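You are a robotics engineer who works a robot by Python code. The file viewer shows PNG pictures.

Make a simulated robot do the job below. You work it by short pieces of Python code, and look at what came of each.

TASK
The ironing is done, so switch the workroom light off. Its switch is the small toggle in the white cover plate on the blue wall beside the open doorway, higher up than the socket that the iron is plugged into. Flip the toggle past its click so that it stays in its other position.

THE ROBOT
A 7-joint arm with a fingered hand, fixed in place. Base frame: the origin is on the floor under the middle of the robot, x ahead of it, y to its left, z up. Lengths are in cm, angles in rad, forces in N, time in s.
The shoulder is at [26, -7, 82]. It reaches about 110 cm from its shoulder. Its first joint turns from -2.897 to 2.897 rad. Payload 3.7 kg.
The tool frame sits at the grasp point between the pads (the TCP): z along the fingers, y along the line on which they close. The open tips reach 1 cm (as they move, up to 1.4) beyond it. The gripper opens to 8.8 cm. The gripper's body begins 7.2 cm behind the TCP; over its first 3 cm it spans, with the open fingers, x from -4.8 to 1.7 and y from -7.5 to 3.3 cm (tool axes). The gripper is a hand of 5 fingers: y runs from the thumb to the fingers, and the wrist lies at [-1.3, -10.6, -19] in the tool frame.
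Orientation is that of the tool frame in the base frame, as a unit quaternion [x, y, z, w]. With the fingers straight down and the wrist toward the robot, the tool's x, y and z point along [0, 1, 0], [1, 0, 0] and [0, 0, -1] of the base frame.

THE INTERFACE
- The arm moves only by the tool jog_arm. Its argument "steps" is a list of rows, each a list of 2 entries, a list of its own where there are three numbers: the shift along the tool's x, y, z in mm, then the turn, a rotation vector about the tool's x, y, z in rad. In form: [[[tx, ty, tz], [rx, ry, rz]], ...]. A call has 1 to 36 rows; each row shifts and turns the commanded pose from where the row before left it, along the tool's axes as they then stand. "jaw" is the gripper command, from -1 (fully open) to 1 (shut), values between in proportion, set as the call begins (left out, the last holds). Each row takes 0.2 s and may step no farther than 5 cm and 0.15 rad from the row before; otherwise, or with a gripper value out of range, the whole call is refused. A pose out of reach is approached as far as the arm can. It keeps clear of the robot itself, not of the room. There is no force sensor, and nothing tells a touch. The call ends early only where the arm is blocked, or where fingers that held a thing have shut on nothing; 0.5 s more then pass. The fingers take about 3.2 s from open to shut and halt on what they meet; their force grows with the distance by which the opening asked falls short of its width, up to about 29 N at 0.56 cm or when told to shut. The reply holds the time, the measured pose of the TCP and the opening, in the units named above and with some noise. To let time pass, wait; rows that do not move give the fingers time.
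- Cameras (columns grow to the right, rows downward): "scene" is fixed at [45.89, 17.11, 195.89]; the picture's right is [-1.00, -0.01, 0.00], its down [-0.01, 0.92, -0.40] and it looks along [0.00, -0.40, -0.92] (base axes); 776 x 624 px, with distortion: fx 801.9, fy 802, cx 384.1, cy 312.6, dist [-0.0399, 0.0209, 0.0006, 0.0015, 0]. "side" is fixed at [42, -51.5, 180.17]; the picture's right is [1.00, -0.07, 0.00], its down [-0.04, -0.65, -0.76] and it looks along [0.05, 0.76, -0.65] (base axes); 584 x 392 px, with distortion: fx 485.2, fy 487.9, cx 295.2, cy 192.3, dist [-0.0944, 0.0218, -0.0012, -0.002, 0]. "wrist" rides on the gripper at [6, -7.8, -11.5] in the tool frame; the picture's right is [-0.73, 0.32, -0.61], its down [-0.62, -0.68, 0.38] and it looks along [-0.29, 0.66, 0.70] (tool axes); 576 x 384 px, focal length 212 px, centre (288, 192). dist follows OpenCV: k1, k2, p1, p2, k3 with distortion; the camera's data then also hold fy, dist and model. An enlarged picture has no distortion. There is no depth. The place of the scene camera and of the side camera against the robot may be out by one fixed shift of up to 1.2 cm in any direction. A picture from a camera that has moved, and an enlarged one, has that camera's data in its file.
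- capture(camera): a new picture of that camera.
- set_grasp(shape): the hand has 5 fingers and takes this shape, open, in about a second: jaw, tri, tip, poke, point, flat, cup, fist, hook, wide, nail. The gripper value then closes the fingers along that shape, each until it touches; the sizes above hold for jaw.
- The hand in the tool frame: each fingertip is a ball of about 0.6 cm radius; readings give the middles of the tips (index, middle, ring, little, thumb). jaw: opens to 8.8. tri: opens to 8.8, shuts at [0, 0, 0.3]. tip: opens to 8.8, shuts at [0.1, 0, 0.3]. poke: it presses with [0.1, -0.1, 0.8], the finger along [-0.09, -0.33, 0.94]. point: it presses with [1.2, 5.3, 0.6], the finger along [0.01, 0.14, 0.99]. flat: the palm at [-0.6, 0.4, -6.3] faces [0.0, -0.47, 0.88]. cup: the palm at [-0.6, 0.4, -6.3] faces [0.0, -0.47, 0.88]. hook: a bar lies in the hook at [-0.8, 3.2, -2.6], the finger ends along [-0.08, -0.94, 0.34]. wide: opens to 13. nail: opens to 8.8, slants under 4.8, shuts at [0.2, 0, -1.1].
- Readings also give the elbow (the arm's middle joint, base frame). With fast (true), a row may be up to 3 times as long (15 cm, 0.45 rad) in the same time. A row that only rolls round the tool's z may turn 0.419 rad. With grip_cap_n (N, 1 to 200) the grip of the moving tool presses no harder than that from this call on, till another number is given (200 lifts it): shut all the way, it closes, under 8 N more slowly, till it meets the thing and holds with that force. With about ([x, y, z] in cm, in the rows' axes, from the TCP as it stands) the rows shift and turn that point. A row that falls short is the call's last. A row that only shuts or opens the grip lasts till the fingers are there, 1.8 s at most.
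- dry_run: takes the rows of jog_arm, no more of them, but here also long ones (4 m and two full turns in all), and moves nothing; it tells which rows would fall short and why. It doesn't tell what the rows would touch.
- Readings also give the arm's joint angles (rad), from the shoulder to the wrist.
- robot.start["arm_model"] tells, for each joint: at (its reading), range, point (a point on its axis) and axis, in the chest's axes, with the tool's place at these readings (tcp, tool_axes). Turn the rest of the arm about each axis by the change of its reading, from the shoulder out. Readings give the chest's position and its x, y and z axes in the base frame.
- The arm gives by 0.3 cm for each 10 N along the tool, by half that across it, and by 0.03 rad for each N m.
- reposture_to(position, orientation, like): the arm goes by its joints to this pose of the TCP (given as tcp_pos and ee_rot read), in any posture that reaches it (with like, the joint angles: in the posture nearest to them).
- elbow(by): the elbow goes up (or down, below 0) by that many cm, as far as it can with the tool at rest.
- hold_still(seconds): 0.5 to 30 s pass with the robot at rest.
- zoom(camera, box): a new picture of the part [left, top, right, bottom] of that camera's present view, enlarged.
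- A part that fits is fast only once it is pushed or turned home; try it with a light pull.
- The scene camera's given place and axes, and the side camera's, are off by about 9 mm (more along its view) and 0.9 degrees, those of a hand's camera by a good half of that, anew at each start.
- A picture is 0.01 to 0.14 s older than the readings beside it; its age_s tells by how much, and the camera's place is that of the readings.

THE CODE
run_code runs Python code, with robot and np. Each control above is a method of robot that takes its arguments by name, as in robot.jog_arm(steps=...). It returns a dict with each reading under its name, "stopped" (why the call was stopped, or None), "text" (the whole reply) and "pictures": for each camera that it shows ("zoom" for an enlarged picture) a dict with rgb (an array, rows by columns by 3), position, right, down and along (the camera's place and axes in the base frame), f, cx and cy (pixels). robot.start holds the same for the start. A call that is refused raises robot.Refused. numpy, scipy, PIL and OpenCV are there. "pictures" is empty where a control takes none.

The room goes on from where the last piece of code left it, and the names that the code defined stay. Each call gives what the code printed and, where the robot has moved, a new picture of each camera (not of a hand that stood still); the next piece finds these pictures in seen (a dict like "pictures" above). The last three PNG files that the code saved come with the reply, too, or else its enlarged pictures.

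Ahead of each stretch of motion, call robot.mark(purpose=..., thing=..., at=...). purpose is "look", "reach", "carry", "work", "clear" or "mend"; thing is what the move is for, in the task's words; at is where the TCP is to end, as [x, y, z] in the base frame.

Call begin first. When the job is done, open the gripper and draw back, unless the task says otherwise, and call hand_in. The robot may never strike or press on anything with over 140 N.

Request:
begin()

```text
The code runs in /workdir/runs/start0.
t: 0.0
tcp_pos: [49.55, -27.24, 134.41]
ee_rot: [0.707, 0.707, -0.001, 0.0]
width: 8.78
shape: jaw
fingertips: [[0.47, 4.86, 0.18], [-0.95, 5.04, 0.31], [-2.3, 5.0, -0.06], [-3.63, 4.78, -1.51], [-0.01, -4.99, 0.07]]
joint angles: [-0.012, -0.353, -0.534, 1.271, 0.141, 1.613, -0.499]
elbow: [13.43, -9.06, 127.13]
chest position: [26.04, -0.02, 81.84]
chest axes: [[1.0, 0.0, -0.0007], [0.0, 1.0, 0.0006], [0.0007, -0.0006, 1.0]]
at 0 s; pictures: scene, wrist, side
```

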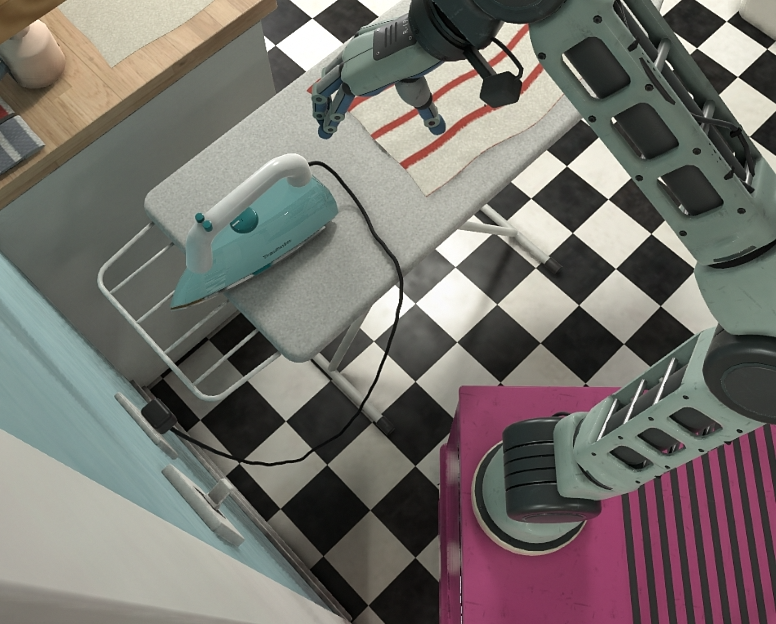

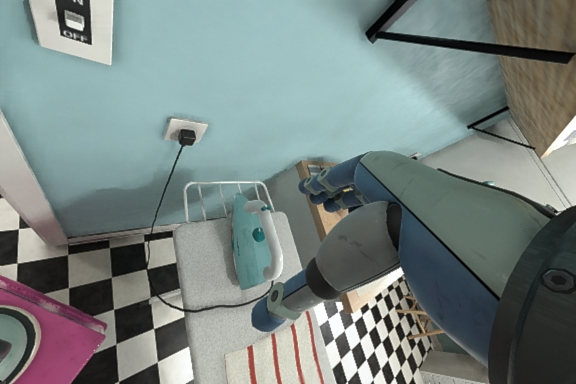

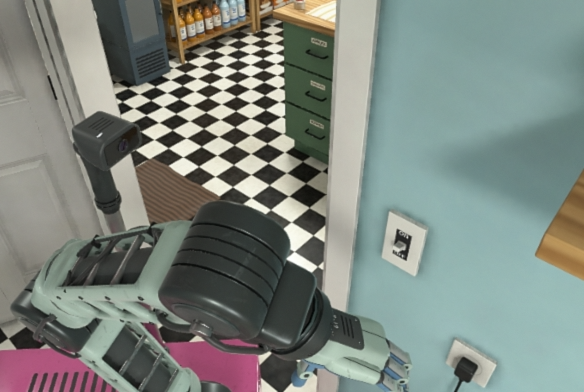

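```python
from PIL import Image
import json
print(robot.start.keys())
print(robot.start["arm_model"])
for k,v in robot.start["pictures"].items():
    print(k,{a:b for a,b in v.items() if a!='rgb'})
zs={}
for cam,box in [("side",[364,203,444,283]),("scene",[150,440,270,560]),("wrist",[20,0,130,80])]:
    r=robot.zoom(camera=cam,box=box)
    z=r["pictures"]["zoom"]; zs[cam]=z
    print(cam,z['rgb'].shape,{a:b for a,b in z.items() if a!='rgb'})
    Image.fromarray(z['rgb']).save(f"z_{cam}.png")
```

```text
dict_keys(['stopped', 'text', 't', 'tcp_pos', 'ee_rot', 'width', 'shape', 'fingertips', 'joint angles', 'elbow', 'chest position', 'chest axes', 'pictures', 'arm_model'])
{'at': [-0.01257, -0.35291, -0.53442, 1.27025, 0.14102, 1.61321, -0.49882], 'range': [[-2.86234, 2.86234], [-1.46608, 2.05949], [-2.56563, 2.56563], [0.03491, 2.56563], [-2.86234, 2.86234], [-2.00713, 2.00713], [-3.00197, 3.00197]], 'point': [[-0.04, -6.96, -15.94], [-0.05, -6.95, 0.06], [-4.9, -7.01, 13.18], [-12.79, -9.22, 45.06], [-6.26, -14.94, 55.89], [12.72, -28.38, 71.71], [16.94, -28.38, 66.12]], 'axis': [[0.0007, -0.0006, -1.0], [-0.0125, 0.9999, -0.0006], [-0.3462, -0.0038, 0.9382], [0.467, 0.8666, 0.1758], [0.6747, -0.4778, 0.5626], [0.382, 0.8782, 0.2877], [0.6023, -0.0005, -0.7982]], 'slides': [False, False, False, False, False, False, False], 'tcp': [23.32, -27.13, 52.73], 'tool_axes': [[0.0001, 1.0, -0.0006], [1.0, -0.0001, 0.0007], [0.0007, -0.0006, -1.0]]}
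scene {'position': array([ 45.89,  17.11, 195.89]), 'right': array([-0.9999, -0.0111,  0.    ]), 'down': array([-0.0102,  0.9176, -0.3974]), 'along': array([ 0.0044, -0.3974, -0.9176]), 'f': 801.9, 'cx': 384.1, 'cy': 312.6, 'fy': 802.0, 'dist': array([-0.0399,  0.0209,  0.0006,  0.0015,  0.    ]), 'model': 'radial', 'age_s': 0.088}
wrist {'position': array([ 41.66, -21.25, 146.07]), 'right': array([ 0.3218, -0.727 ,  0.6066]), 'down': array([-0.6815, -0.6226, -0.3847]), 'along': array([ 0.6573, -0.2897, -0.6957]), 'f': 211.9, 'cx': 288.0, 'cy': 192.0, 'age_s': 0.071}
side {'position': array([ 42.  , -51.5 , 180.17]), 'right': array([ 0.9979, -0.0654,  0.    ]), 'down': array([-0.0423, -0.6463, -0.7619]), 'along': array([ 0.0498,  0.7603, -0.6477]), 'f': 485.2, 'cx': 295.2, 'cy': 192.3, 'fy': 487.9, 'dist': array([-0.0944,  0.0218, -0.0012, -0.002 ,  0.    ]), 'model': 'radial', 'age_s': 0.095}
side (391, 584, 3) {'position': array([ 42.  , -51.5 , 180.17]), 'right': array([ 0.9979, -0.0654,  0.    ]), 'down': array([-0.0423, -0.6463, -0.7619]), 'along': array([ 0.0498,  0.7603, -0.6477]), 'f': 2348.6, 'cx': -240.5, 'cy': -51.8, 'age_s': 0.095}
scene (628, 776, 3) {'position': array([ 45.89,  17.11, 195.89]), 'right': array([-0.9999, -0.0111,  0.    ]), 'down': array([-0.0102,  0.9176, -0.3974]), 'along': array([ 0.0044, -0.3974, -0.9176]), 'f': 4149.4, 'cx': 1294.4, 'cy': -660.3, 'age_s': 0.088}
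wrist (384, 576, 3) {'position': array([ 41.66, -21.25, 146.07]), 'right': array([ 0.3218, -0.727 ,  0.6066]), 'down': array([-0.6815, -0.6226, -0.3847]), 'along': array([ 0.6573, -0.2897, -0.6957]), 'f': 1017.1, 'cx': 1310.4, 'cy': 921.6, 'age_s': 0.071}
at 0 s; pictures: z_side.png, z_scene.png, z_wrist.png
```

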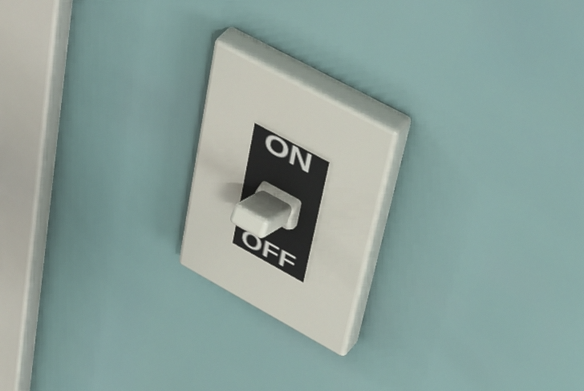

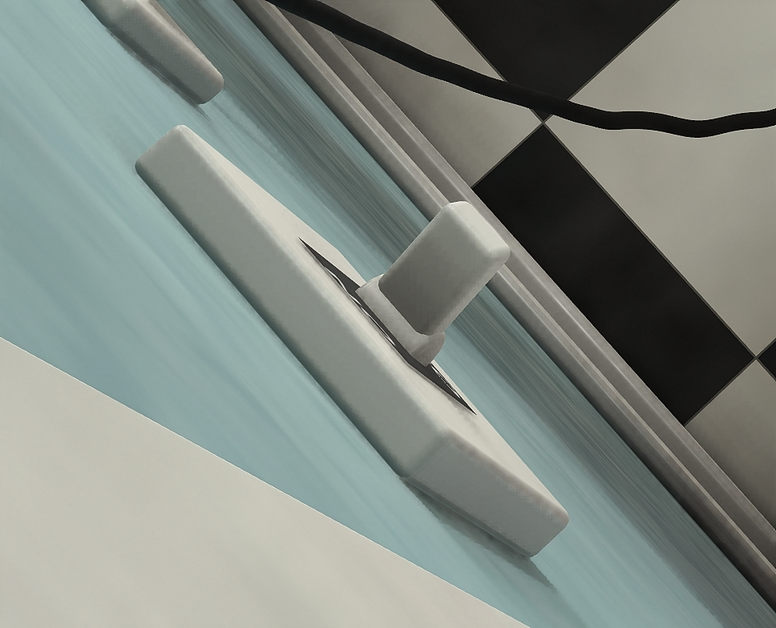

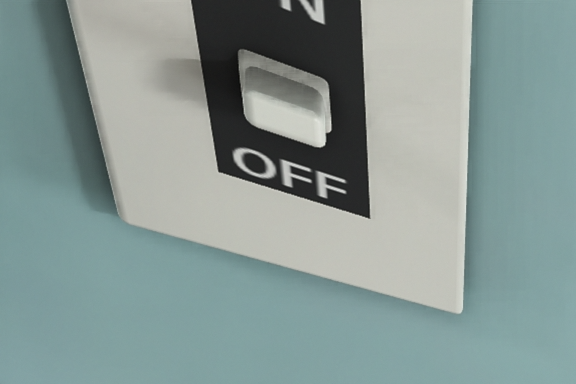

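```python
def ray(z,u,v):
    d=z['along']+z['right']*(u-z['cx'])/z['f']+z['down']*(v-z['cy'])/z.get('fy',z['f'])
    return np.array(z['position'],float),d/np.linalg.norm(d)
def tri(rs):
    A=np.zeros((3,3));b=np.zeros(3)
    for p,d in rs:
        M=np.eye(3)-np.outer(d,d);A+=M;b+=M@p
    X=np.linalg.solve(A,b)
    return X,[round(float(np.linalg.norm(np.cross(X-p,d))),2) for p,d in rs]
obs={
 'plTL':{'side':(217,42),'scene':(447,432)},
 'plTR':{'side':(399,131),'scene':(182,126)},
 'plBL':{'side':(181,262),'scene':(568,517),'wrist':(125,221)},
 'plBR':{'side':(343,355),'wrist':(461,314)},
 'lbTR':{'side':(329,159),'scene':(300,238)},
 'lbBL':{'side':(233,243),'scene':(476,413),'wrist':(219,171)},
 'lbBR':{'side':(304,282),'wrist':(370,218)},
 'tip':{'side':(247,220),'scene':(482,226),'wrist':(285,122)},
}
for k,o in obs.items():
    X,e=tri([ray(zs[c],*uv) for c,uv in o.items()])
    print(k,X.round(2),e)
    if len(o)==3:
        for a,b in [('side','scene'),('side','wrist'),('scene','wrist')]:
            X,e=tri([ray(zs[c],*o[c]) for c in (a,b)]);print('   ',a,b,X.round(2),e)
```

```text
plTL [ 60.75   6.45 125.66] [0.71, 0.71]
plTR [ 65.64   1.44 125.99] [0.69, 0.69]
plBL [ 61.06   5.96 115.06] [0.32, 1.4, 1.1]
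    side scene [ 60.65   6.34 114.67] [0.84, 0.84]
    side wrist [ 60.67   3.78 117.4 ] [0.13, 0.13]
    scene wrist [ 60.88   5.94 115.07] [1.25, 1.25]
plBR [ 65.41  -0.59 117.16] [0.14, 0.14]
lbTR [ 64.07   2.82 123.42] [0.71, 0.71]
lbBL [ 62.36   4.44 117.67] [0.28, 1.31, 1.06]
    side scene [ 62.     4.82 117.25] [0.77, 0.77]
    side wrist [ 61.96   2.51 119.69] [0.13, 0.13]
    scene wrist [ 62.2    4.42 117.69] [1.18, 1.18]
lbBR [ 64.03   0.73 119.52] [0.14, 0.14]
tip [ 61.72   1.76 121.68] [0.3, 1.28, 1.04]
    side scene [ 61.37   2.17 121.34] [0.75, 0.75]
    side wrist [6.1420e+01 1.2000e-01 1.2334e+02] [0.2, 0.2]
    scene wrist [ 61.57   1.73 121.63] [1.15, 1.15]
at 0 s; pictures: none, as the robot has not moved
```

```python
from scipy.spatial.transform import Rotation as Ro, Slerp
ang=np.radians(44.3)
n=np.array([np.cos(ang),np.sin(ang),0]); up=np.array([0,0,1.]); left=np.cross(up,n)
def Rtool(th):
    th=np.radians(th)
    z=n*np.cos(th)-up*np.sin(th); y=n*np.sin(th)+up*np.cos(th)
    return np.column_stack([np.cross(y,z),y,z])
def rows_path(p0,R0,poses):
    rows=[];p,R=np.array(p0,float),R0
    for q,S in poses:
        rows.append([(R.T@(q-p)*10).tolist(),Ro.from_matrix(R.T@S).as_rotvec().tolist()]);p,R=q,S
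    return rows
def line(p0,R0,p1,R1,N,ease=True):
    sl=Slerp([0,1],Ro.from_matrix([R0,R1]))
    out=[]
    for i in range(1,N+1):
        s=i/N
        if ease: s=0.5*s+0.5*(3*s*s-2*s**3)
        out.append((np.array(p0)+(np.array(p1)-p0)*s,sl(min(s,1)).as_matrix()))
    return out
p0=np.array(robot.start['tcp_pos']);R0=Ro.from_quat(robot.start['ee_rot']).as_matrix()
tog=np.array([61.6,1.5,121.9])
pre=tog-6*n+2.5*up
for th in (15,20,30):
    rows=rows_path(p0,R0,line(p0,R0,pre,Rtool(th),14))
    print(th,pre,max(np.linalg.norm(r[1]) for r in rows))
    r=robot.dry_run(steps=rows);print(r['text'])
```

```text
15 [ 57.3058436   -2.69049171 124.4       ] 0.13271435226394274
every row is in reach
fingertips at the last pose, as now bent (base frame): [[57.9, -1.3, 129.4], [58.9, -2.2, 129.4], [59.7, -3.4, 129.5], [59.5, -5.4, 129.7], [56.3, -3.5, 119.8]]
20 [ 57.3058436   -2.69049171 124.4       ] 0.12632068098625782
every row is in reach
fingertips at the last pose, as now bent (base frame): [[58.2, -1.0, 129.2], [59.2, -1.9, 129.3], [60.0, -3.1, 129.4], [59.8, -5.1, 129.8], [56.0, -3.8, 120.0]]
30 [ 57.3058436   -2.69049171 124.4       ] 0.11395148562630952
every row is in reach
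fingertips at the last pose, as now bent (base frame): [[58.7, -0.5, 128.8], [59.8, -1.4, 128.8], [60.6, -2.5, 129.0], [60.4, -4.5, 129.6], [55.5, -4.3, 120.3]]
at 0 s; pictures: scene, wrist, side
```

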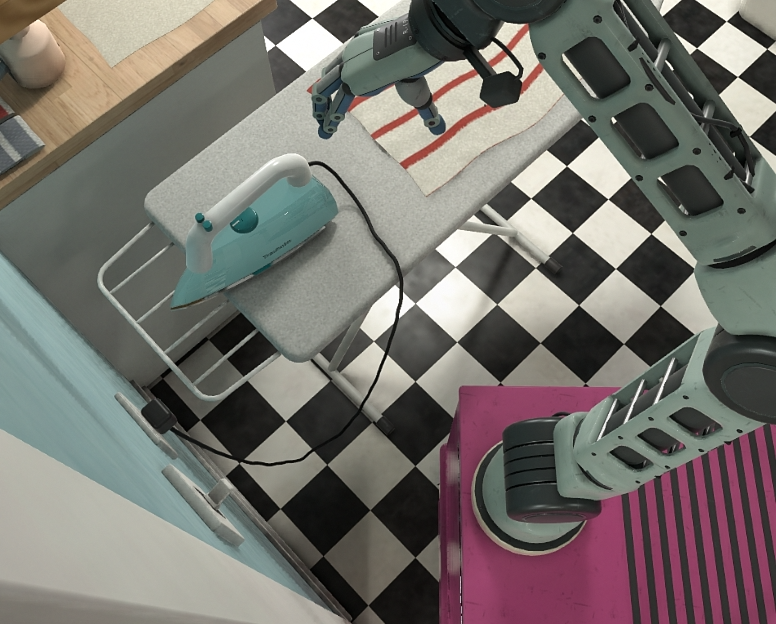

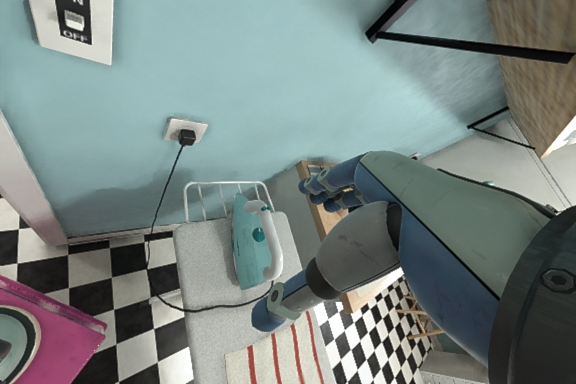

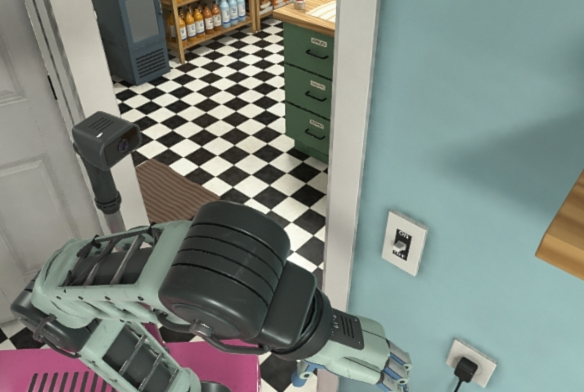

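```python
from PIL import ImageDraw
def proj(z,X):
    d=np.array(X)-z['position'];w=d@z['along']
    return np.array([z['cx']+z['f']*(d@z['right'])/w,z['cy']+z.get('fy',z['f'])*(d@z['down'])/w]),w
def pose(r): return np.array(r['tcp_pos']),Ro.from_quat(r['ee_rot']).as_matrix()
def tips(r):
    p,R=pose(r);return [p+R@np.array(t) for t in r['fingertips']]
def zoomdraw(cam,box,name,st,extra=()):
    r=robot.zoom(camera=cam,box=box);z=r['pictures']['zoom']
    im=Image.fromarray(z['rgb']);d=ImageDraw.Draw(im)
    for t in tips(st):
        uv,w=proj(z,t);rr=z['f']*0.6/w
        if w>0: d.ellipse([uv[0]-rr,uv[1]-rr,uv[0]+rr,uv[1]+rr],outline=(255,0,0))
    for t in extra:
        uv,w=proj(z,t);d.ellipse([uv[0]-2,uv[1]-2,uv[0]+2,uv[1]+2],fill=(255,0,255))
    im.save(name);return z
s0=robot.start
c0={}
c0['scene']=zoomdraw('scene',[295,50,465,170],'a.png',s0)
c0['wrist']=zoomdraw('wrist',[180,160,450,340],'b.png',s0)
c0['side']=zoomdraw('side',[280,300,420,392],'c.png',s0)
for c in c0: print(c,[proj(c0[c],t)[0].round(1) for t in tips(s0)])
```

```text
scene [array([ 12.2, 459. ]), array([  7.8, 405. ]), array([ 11.5, 339.8]), array([ 18.6, 241.9]), array([496.8, 440.2])]
wrist [array([253.5,  51.1]), array([277. ,  71.1]), array([305.2,  88.4]), array([352.5,  99.6]), array([160.8, 308.4])]
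side [array([494.8, 305.1]), array([514.9, 361.7]), array([529.2, 408.2]), array([543.8, 434.6]), array([101.7, 345.4])]
at 0 s; pictures: a.png, b.png, c.png
```

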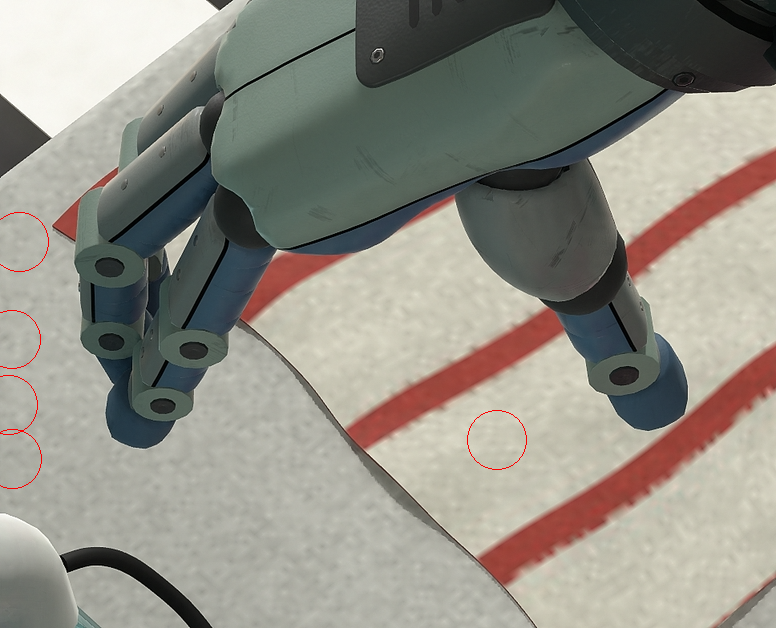

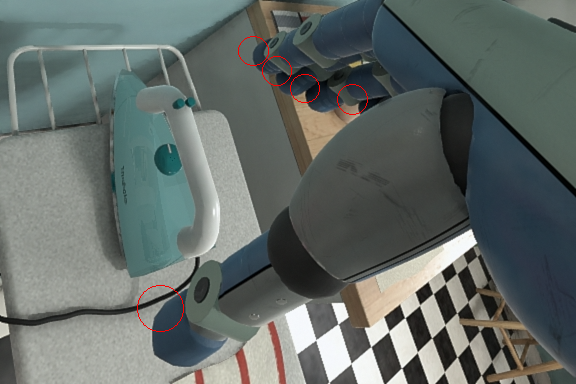

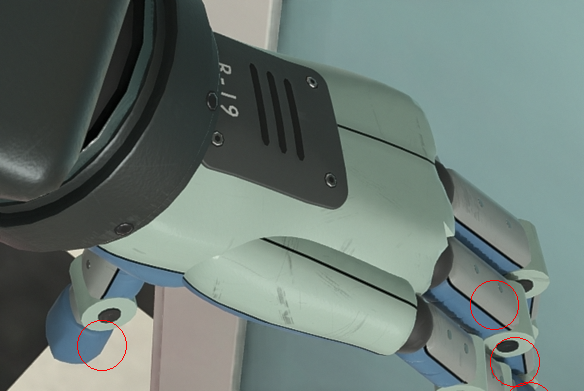

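```python
tog=np.array([62.2,1.1,122.2])
pre=tog-6*n+2.3*up
RT=Rtool(20)
robot.mark(purpose="reach",thing="light switch toggle",at=pre.round(1).tolist())
r=robot.set_grasp(shape="poke");print(r['text'])
p,R=pose(r)
r=robot.jog_arm(steps=rows_path(p,R,line(p,R,pre,RT,14)));print(r['text'])
s1=r
```

```text
t: 1.6
tcp_pos: [49.53, -27.22, 134.43]
ee_rot: [0.707, 0.707, -0.001, -0.001]
width: 0.0
shape: poke
fingertips: [[0.25, 0.5, 0.43], [-0.76, -0.31, -3.49], [-2.07, -0.62, -4.1], [-3.23, -0.68, -4.75], [0.85, 0.16, -3.23]]
joint angles: [-0.012, -0.353, -0.534, 1.269, 0.141, 1.614, -0.497]
elbow: [13.43, -9.06, 127.13]
chest position: [26.04, -0.02, 81.84]
chest axes: [[1.0, 0.0, -0.0007], [0.0, 1.0, 0.0006], [0.0007, -0.0006, 1.0]]
t: 4.9
tcp_pos: [57.88, -3.11, 124.62]
ee_rot: [0.317, 0.754, 0.53, 0.223]
width: 0.0
shape: poke
fingertips: [[0.24, -0.1, 0.22], [-0.69, -0.37, -4.0], [-2.04, -0.62, -4.56], [-3.06, -0.72, -5.27], [0.52, -0.33, -3.41]]
joint angles: [-1.255, -1.107, -0.559, 2.285, 0.789, -0.049, -1.323]
elbow: [15.4, -45.68, 105.82]
joints allow a turn about the tool's z of: [6.283, -3.665]
chest position: [26.04, -0.06, 81.84]
chest axes: [[1.0, 0.0, -0.0007], [0.0, 1.0, 0.0011], [0.0007, -0.0011, 1.0]]
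at 5 s; pictures: scene, wrist, side
```

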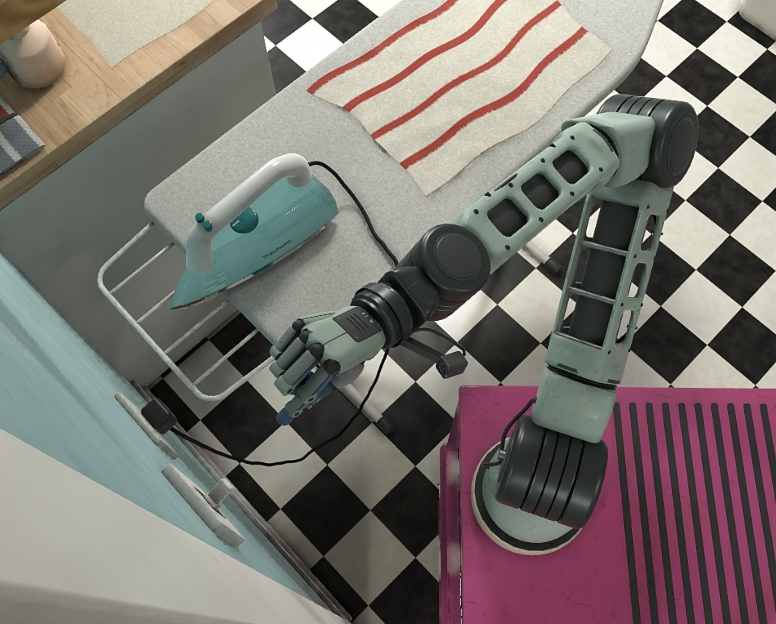

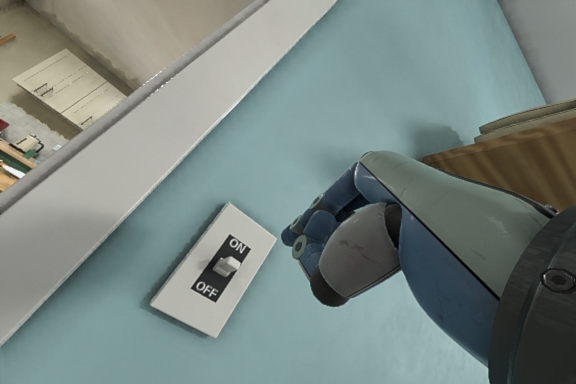

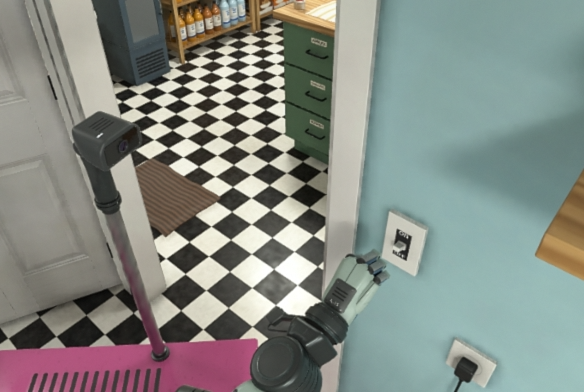

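```python
c1={}
c1['scene']=zoomdraw('scene',[150,380,350,550],'a.png',s1)
c1['wrist']=zoomdraw('wrist',[130,195,345,340],'b.png',s1)
c1['side']=zoomdraw('side',[330,200,450,300],'c.png',s1)
for c in c1: print(c,[proj(c1[c],t)[0].round(1) for t in tips(s1)], {a:b for a,b in c1[c].items() if a!='rgb'})
```

```text
scene [array([414.2, 151.9]), array([507.4,   4.5]), array([491. , -47.4]), array([485. , -94.7]), array([522.6,  54.8])] {'position': array([ 45.89,  17.11, 195.89]), 'right': array([-0.9999, -0.0111,  0.    ]), 'down': array([-0.0102,  0.9176, -0.3974]), 'along': array([ 0.0044, -0.3974, -0.9176]), 'f': 2938.7, 'cx': 882.8, 'cy': -247.1, 'age_s': 0.078}
wrist [array([405.5,  91.1]), array([549.,  75.]), array([609.4, 114.1]), array([668.8, 137.9]), array([491.4,  48.5])] {'position': array([ 44.2 ,  -8.27, 121.01]), 'right': array([ 0.1759, -0.8413,  0.5112]), 'down': array([ 0.5291, -0.3571, -0.7697]), 'along': array([0.8302, 0.4058, 0.3823]), 'f': 561.1, 'cx': 421.7, 'cy': -7.9, 'age_s': 0.094}
side [array([240.7, 232.2]), array([202.9, 284.4]), array([223.2, 313.7]), array([235.7, 337.1]), array([185.1, 262.1])] {'position': array([ 42.  , -51.5 , 180.17]), 'right': array([ 0.9979, -0.0654,  0.    ]), 'down': array([-0.0423, -0.6463, -0.7619]), 'along': array([ 0.0498,  0.7603, -0.6477]), 'f': 1875.3, 'cx': -79.6, 'cy': -29.7, 'age_s': 0.085}
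at 5 s; pictures: a.png, b.png, c.png
```

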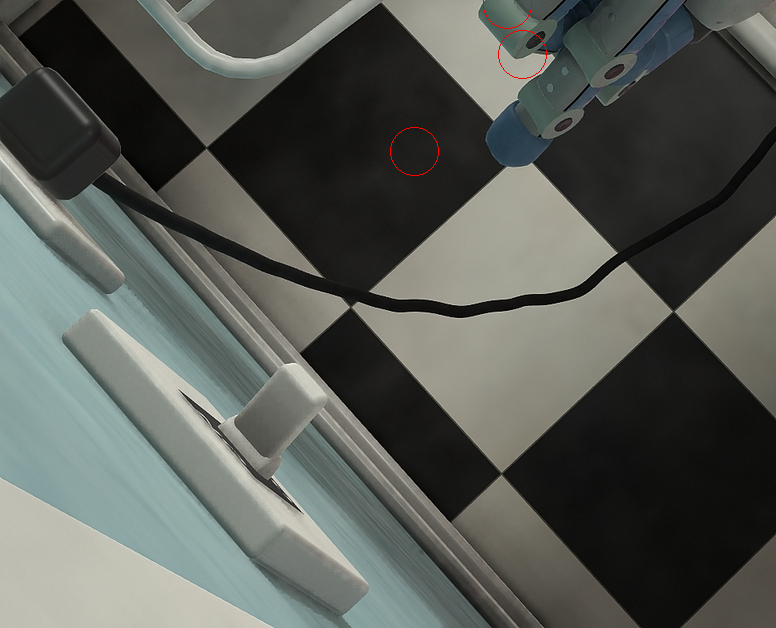

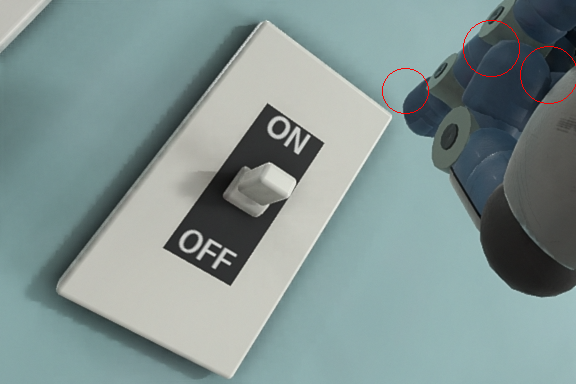

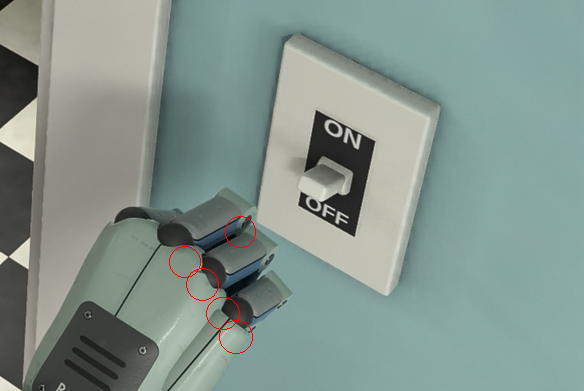

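```python
def zoom2(cam,box,name,k=2):
    z=dict(robot.zoom(camera=cam,box=box)['pictures']['zoom'])
    im=Image.fromarray(z['rgb']);im=im.resize((im.width*k,im.height*k),Image.LANCZOS);im.save(name)
    z['rgb']=np.array(im);z['f']*=k;z['cx']*=k;z['cy']*=k
    return z
w1=zoom2('wrist',[165,228,280,305],'a.png')
w1f=zoom2('wrist',[255,195,351,259],'b.png')
sc1f=zoom2('scene',[240,350,360,446],'c.png',1)
```

```text
at 5 s; pictures: a.png, b.png, c.png
```

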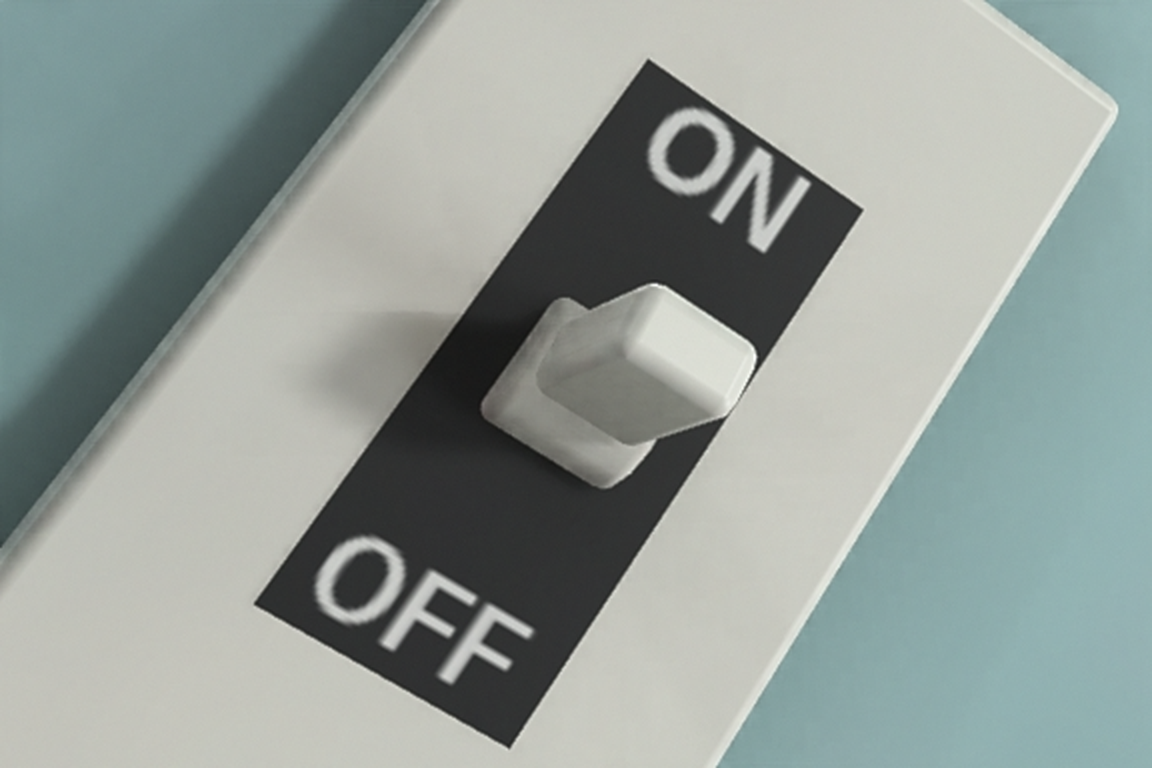

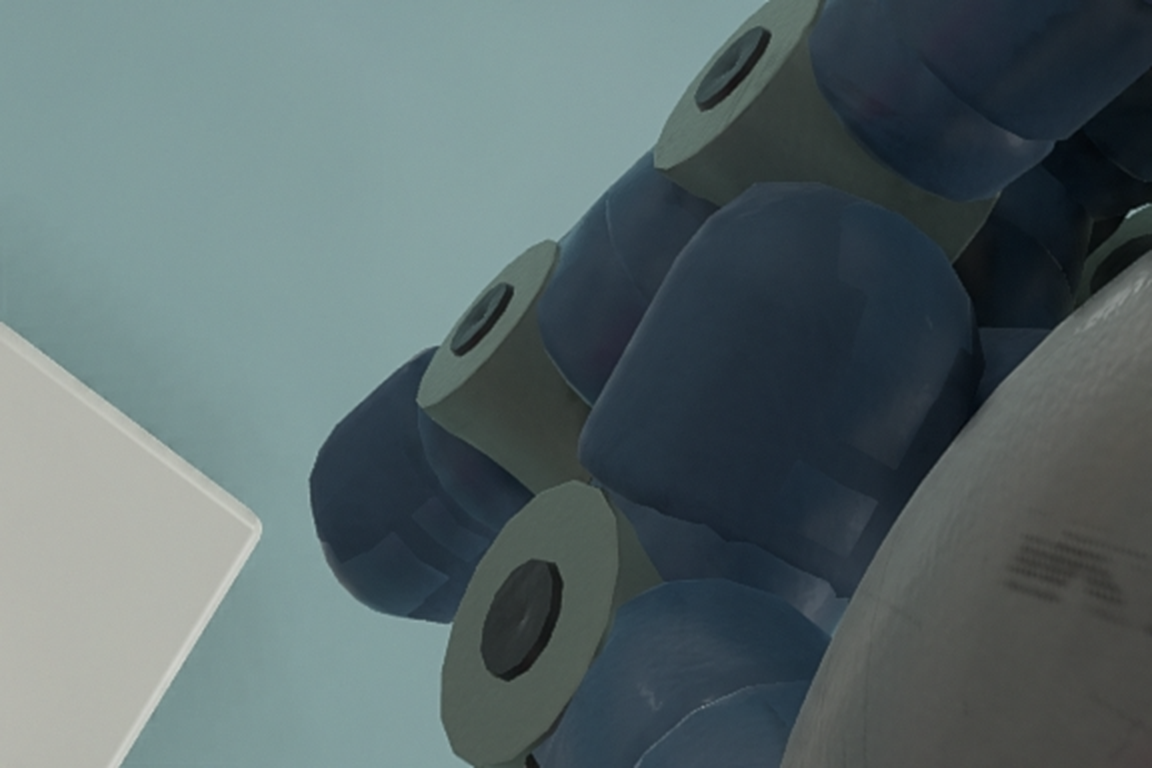

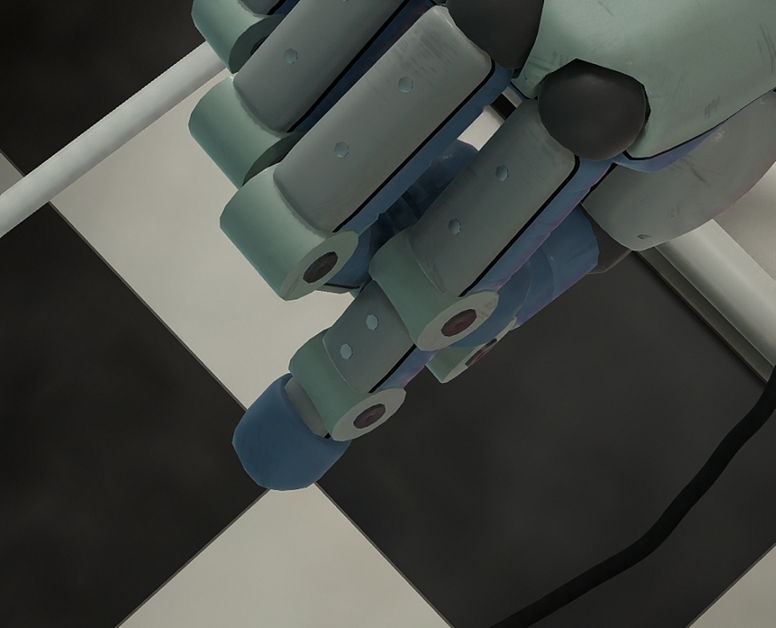

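```python
from scipy.optimize import least_squares
def cproj(z,X,e):
    Rc=np.column_stack([z['right'],z['down'],z['along']])
    pc=z['position']+Rc@e[:3];Rc=Rc@Ro.from_rotvec(e[3:]).as_matrix()
    d=Rc.T@(X-pc);return np.array([z['cx']+z['f']*d[0]/d[2],z['cy']+z['f']*d[1]/d[2]]),d[2]
O=[('side',zs['side'],'TL',(255,123)),('side',zs['side'],'TR',(329,159)),('side',zs['side'],'BR',(304,282)),('side',zs['side'],'BL',(233,243)),
('scene',zs['scene'],'TR',(300,238)),('scene',zs['scene'],'BL',(476,413)),
('wrist',zs['wrist'],'BL',(219,171)),('wrist',zs['wrist'],'BR',(370,218)),
('wrist',w1,'TL',(648,59)),('wrist',w1,'TR',(863,209)),('wrist',w1,'BR',(510,748)),('wrist',w1,'BL',(254,604)),
('wrist',w1,'tip',(692,348)),('wrist',zs['wrist'],'tip',(285,122)),('scene',zs['scene'],'tip',(483,227)),('side',zs['side'],'tip',(247,221))]
F=[('scene',sc1f,tips(s1)[0],(281,443),0.12),('wrist',w1f,tips(s1)[0],(415,505),0.12),
('scene',c0['scene'],tips(s0)[0],(140,417),0.25),('scene',c0['scene'],tips(s0)[4],(648,398),0.25),
('wrist',c0['wrist'],tips(s0)[0],(268,58),0.25),('wrist',c0['wrist'],tips(s0)[4],(180,338),0.25),('side',c0['side'],tips(s0)[4],(76,337),0.25)]
ci={'scene':0,'side':1,'wrist':2}
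def model(x):
    C=x[18:21];a=x[21];w,h=x[22:24];nn=np.array([np.cos(a),np.sin(a),0]);l=np.cross(up,nn)
    return {'TL':C+l*w+up*h,'TR':C-l*w+up*h,'BL':C+l*w-up*h,'BR':C-l*w-up*h,'tip':C-nn*x[24]+up*x[25]+l*x[26]}
def res(x,useF=True):
    M=model(x);r=[]
    for c,z,k,uv in O:
        q,d=cproj(z,M[k],x[6*ci[c]:6*ci[c]+6]);r+=list((q-uv)*d/z['f']/0.05)
    if useF:
      for c,z,X,uv,s in F:
        q,d=cproj(z,X,x[6*ci[c]:6*ci[c]+6]);r+=list((q-uv)*d/z['f']/s)
    for c,i in ci.items():
        sp,sr=(0.4,0.008) if c=='wrist' else (1.0,0.014)
        r+=list(x[6*i:6*i+3]/sp)+list(x[6*i+3:6*i+6]/sr)
    return np.array(r)
x0=np.r_[np.zeros(18),64,3,121,ang,1.3,2.9,2,0.8,0]
for u in (False,True):
    S=least_squares(res,x0,args=(u,));x=S.x
    sd=np.sqrt(np.diag(np.linalg.inv(S.jac.T@S.jac)))
    print(u,S.cost,x[:18].round(3).reshape(3,6),x[18:].round(3),sd[18:].round(3),np.degrees(x[21]),model(x)['tip'].round(2),sep='\n')
print(res(x).round(1))
```

```text
False
4.8829398838234335
[[-1.221e+00 -2.790e-01 -1.710e-01  1.000e-03 -1.700e-02  5.000e-03]
 [ 6.540e-01  5.720e-01 -4.540e-01  7.000e-03  7.000e-03  1.100e-02]
 [-2.320e-01 -2.020e-01  1.790e-01 -1.000e-03  2.000e-03  1.000e-03]]
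[6.50500e+01 3.63900e+00 1.20087e+02 7.94000e-01 1.46600e+00 3.04600e+00
 2.36900e+00 9.44000e-01 5.00000e-02]
[0.221 0.403 0.254 0.017 0.018 0.038 0.052 0.045 0.05 ]
45.51735466992383
[ 63.35   1.98 121.03]
True
10.01443448557557
[[-1.602e+00 -1.200e-01  1.395e+00 -7.000e-03 -1.500e-02  0.000e+00]
 [ 5.830e-01  5.900e-01 -3.050e-01  1.000e-02  4.000e-03  8.000e-03]
 [-5.370e-01 -4.310e-01  2.330e-01  1.000e-03 -4.000e-03 -1.000e-03]]
[6.48520e+01 4.09700e+00 1.20082e+02 7.94000e-01 1.46100e+00 3.04000e+00
 2.34500e+00 9.32000e-01 2.90000e-02]
[0.119 0.113 0.112 0.016 0.016 0.031 0.048 0.044 0.048]
45.4758121604735
[ 63.19   2.45 121.01]
[-0.1 -0.7  0.3  1.  -0.3 -0.4 -0.1 -0.2 -0.5 -0.4  0.4  0.4  0.5  0.5
 -0.3 -0.2  0.5  0.1  0.1  0.4 -0.7 -0.2 -0.1 -0.4 -0.   0.1 -0.4 -0.1
 -0.2 -0.3  0.2  0.2  0.8  0.5  0.5 -0.4  0.1  0.5 -1.   0.4  0.2  0.7
  0.2 -0.8 -0.   0.2 -1.6 -0.1  1.4 -0.5 -1.1  0.   0.6  0.6 -0.3  0.7
  0.3  0.6 -1.3 -1.1  0.6  0.1 -0.5 -0.1]
at 5 s; pictures: none, as the robot has not moved
```

```python
C=x[18:21].copy();a=x[21];n=np.array([np.cos(a),np.sin(a),0]);left=np.cross(up,n);xfit=x.copy()
ft=np.array(s1['fingertips'][0])
def tcp_for(d,h,R): return C-n*d+up*h-R@ft
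def rel(r):
    t=tips(r)[0]-C;return np.round([-t@n,t@left,t[2]],2)
p,R=pose(s1);print(rel(s1))
g=tcp_for(1.8,2.7,R)
robot.mark(purpose="reach",thing="light switch toggle",at=g.round(1).tolist())
s2=robot.jog_arm(steps=rows_path(p,R,line(p,R,g,R,6)));print(s2['text'],rel(s2))
w2=zoom2('wrist',[225,190,375,290],'a.png')
sc2=zoom2('scene',[150,430,290,550],'b.png',1)
sd2=zoom2('side',[350,190,460,280],'c.png')
```

```text
[9.85 0.15 4.37]
t: 7.2
tcp_pos: [63.51, 2.54, 123.08]
ee_rot: [0.317, 0.755, 0.529, 0.224]
width: 0.0
shape: poke
fingertips: [[0.24, -0.1, 0.22], [-0.69, -0.37, -4.0], [-2.04, -0.62, -4.56], [-3.06, -0.72, -5.27], [0.52, -0.33, -3.41]]
joint angles: [-1.548, -1.079, -0.648, 2.283, 0.7, -0.284, -1.354]
elbow: [27.39, -46.71, 106.99]
joints allow a turn about the tool's z of: [6.283, -3.665]
chest position: [26.06, -0.05, 81.83]
chest axes: [[1.0, 0.0001, -0.0008], [-0.0001, 1.0, 0.0011], [0.0008, -0.0011, 1.0]] [1.87 0.1  2.83]
at 7 s; pictures: scene, wrist, side, a.png, b.png, c.png
```

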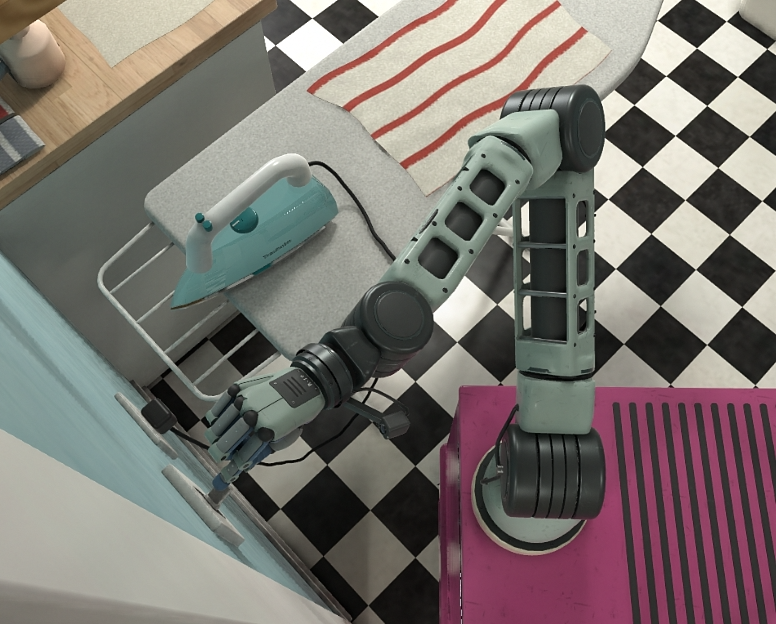

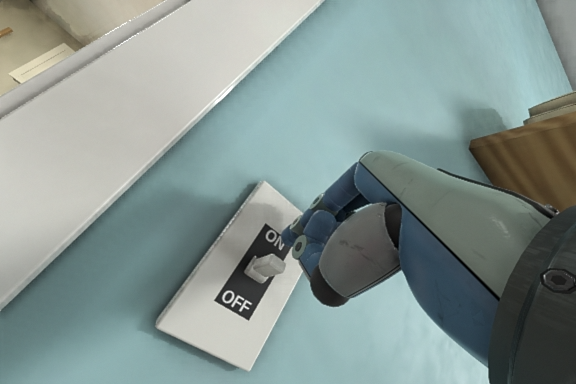

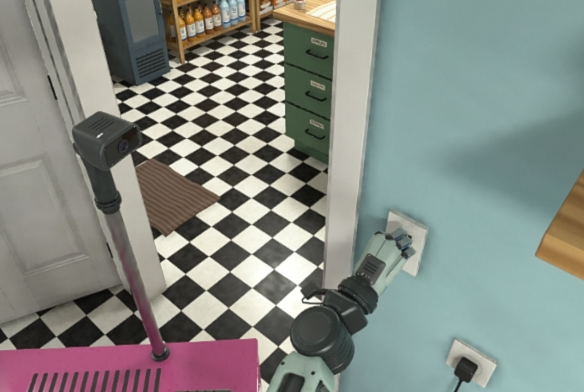

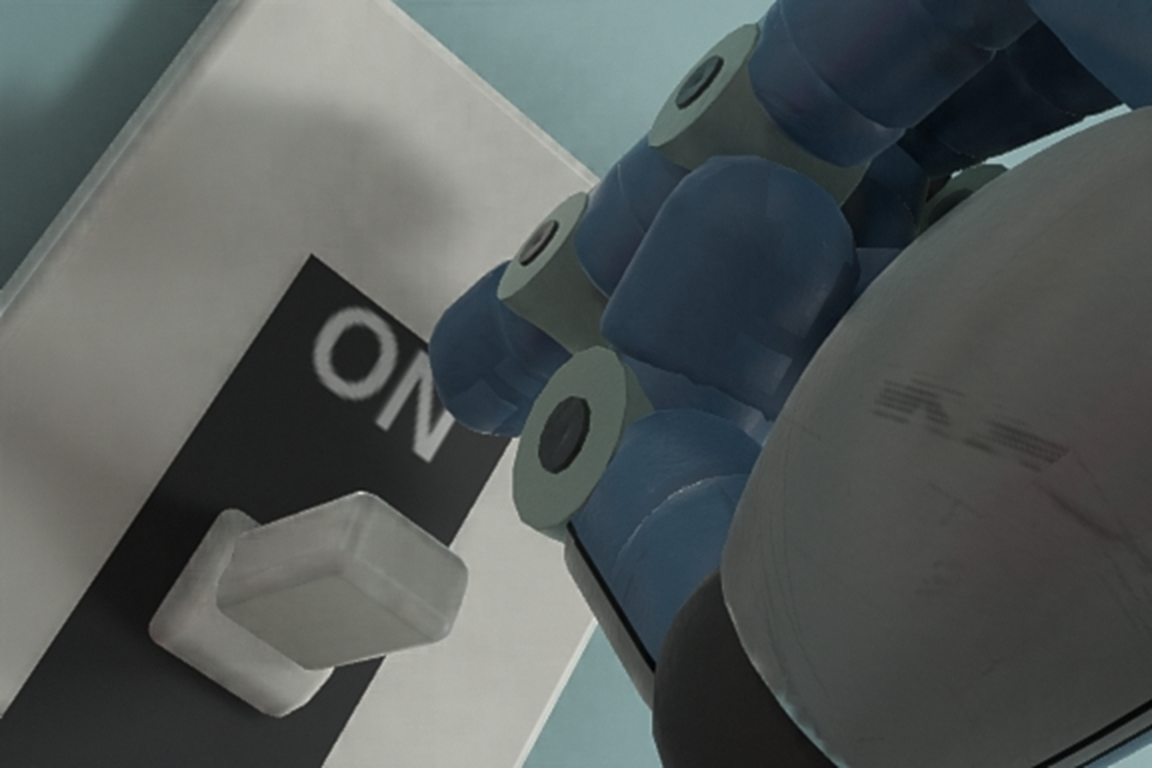

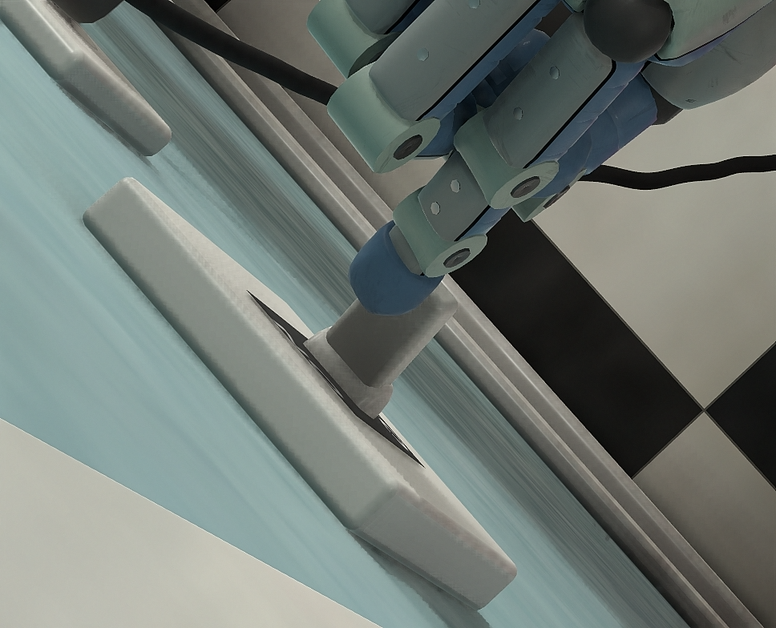

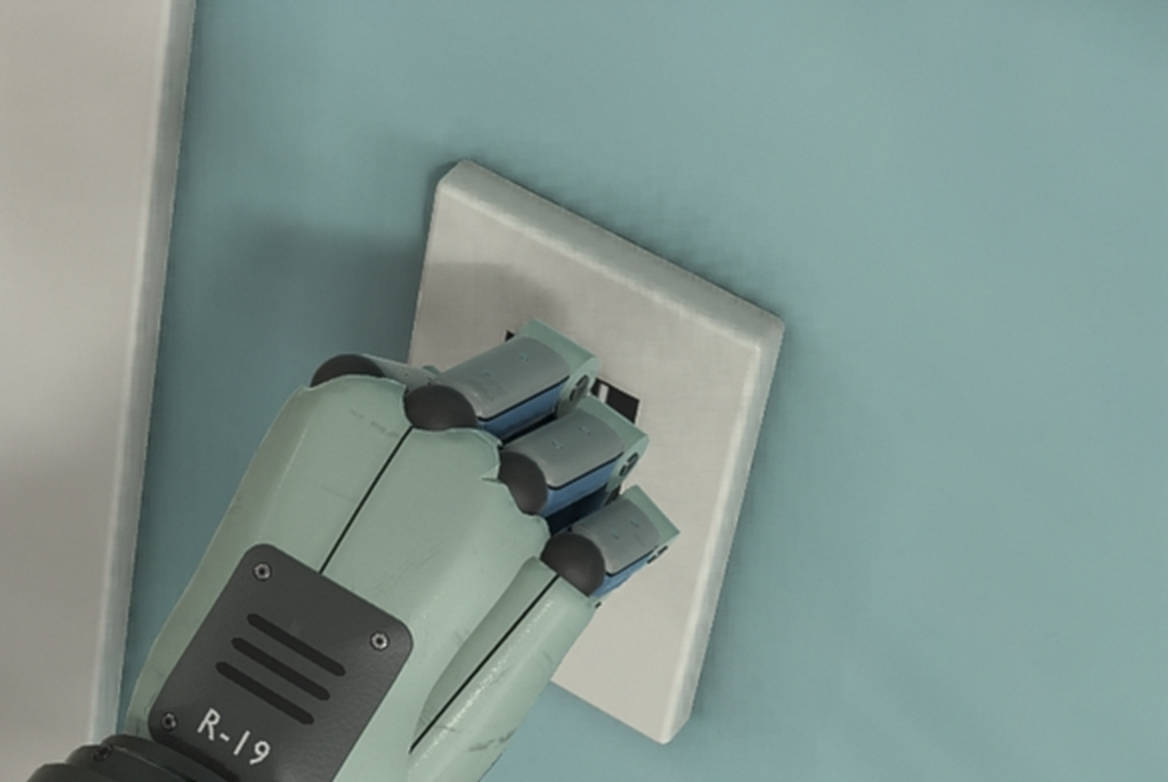

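```python
O+=[('wrist',w2,'TL',(311,254)),('wrist',w2,'tip',(406,567))]
F+=[('scene',sc2,tips(s2)[0],(389,276),0.1)]
M=model(xfit)
print(cproj(w2,M['TL'],xfit[12:18]),cproj(w2,M['tip'],xfit[12:18]),cproj(sc2,tips(s2)[0],xfit[0:6]))
S=least_squares(res,xfit);x=S.x;print(S.cost,x[18:].round(3))
C=x[18:21].copy();a=x[21];n=np.array([np.cos(a),np.sin(a),0]);left=np.cross(up,n)
print(rel(s2))
for h in (2.8,1.9,1.2,0.5): print(h,cproj(sc2,C-n*1.8+up*h,x[:6])[0],cproj(w2,C-n*1.8+up*h,x[12:18])[0])
```

```text
(array([324.37183715, 276.60195461]), np.float64(15.97510725638195)) (array([422.00058304, 592.96708831]), np.float64(13.558754902075217)) (array([390.87337712, 279.40673518]), np.float64(71.67065720731371))
20.93560139968173 [6.49210e+01 4.22800e+00 1.20202e+02 7.89000e-01 1.46600e+00 3.02000e+00
 2.34500e+00 9.14000e-01 1.70000e-02]
[2.02 0.05 2.71]
2.8 [383.07727485 279.63481762] [501.9438454 378.2802402]
1.9 [393.80984559 289.48983138] [449.72564183 465.95858433]
1.2 [401.98970996 297.00086279] [407.32306284 537.15574658]
0.5 [410.02704527 304.38101913] [363.25461468 611.15003015]
at 7 s; pictures: none, as the robot has not moved
```

```python
p,R=pose(s2)
pts=[p+n*dn-up*dz for dn,dz in [(0.15,0.35),(0.27,0.75),(0.27,1.15),(0.27,1.5),(0.27,1.8),(0.27,2.05),(0.27,2.27)]]
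robot.mark(purpose="work",thing="light switch toggle",at=pts[-1].round(1).tolist())
s3=robot.jog_arm(steps=rows_path(p,R,[(q,R) for q in pts]));print(s3['text'],rel(s3))
w3=zoom2('wrist',[225,190,375,290],'a.png')
sc3=zoom2('scene',[150,430,290,550],'b.png',1)
```

```text
t: 9.0
tcp_pos: [63.74, 2.59, 121.04]
ee_rot: [0.317, 0.754, 0.53, 0.223]
width: 0.0
shape: poke
fingertips: [[0.06, 0.55, 0.34], [-0.69, -0.37, -4.0], [-2.04, -0.62, -4.56], [-3.06, -0.72, -5.27], [0.52, -0.33, -3.41]]
joint angles: [-1.59, -1.122, -0.668, 2.327, 0.677, -0.335, -1.375]
elbow: [29.27, -47.46, 105.04]
joints allow a turn about the tool's z of: [6.283, -3.84]
chest position: [26.05, -0.06, 81.84]
chest axes: [[1.0, 0.0, -0.0008], [0.0, 1.0, 0.0011], [0.0008, -0.0011, 1.0]] [ 1.49 -0.26  1.24]
at 9 s; pictures: scene, wrist, side, a.png, b.png
```

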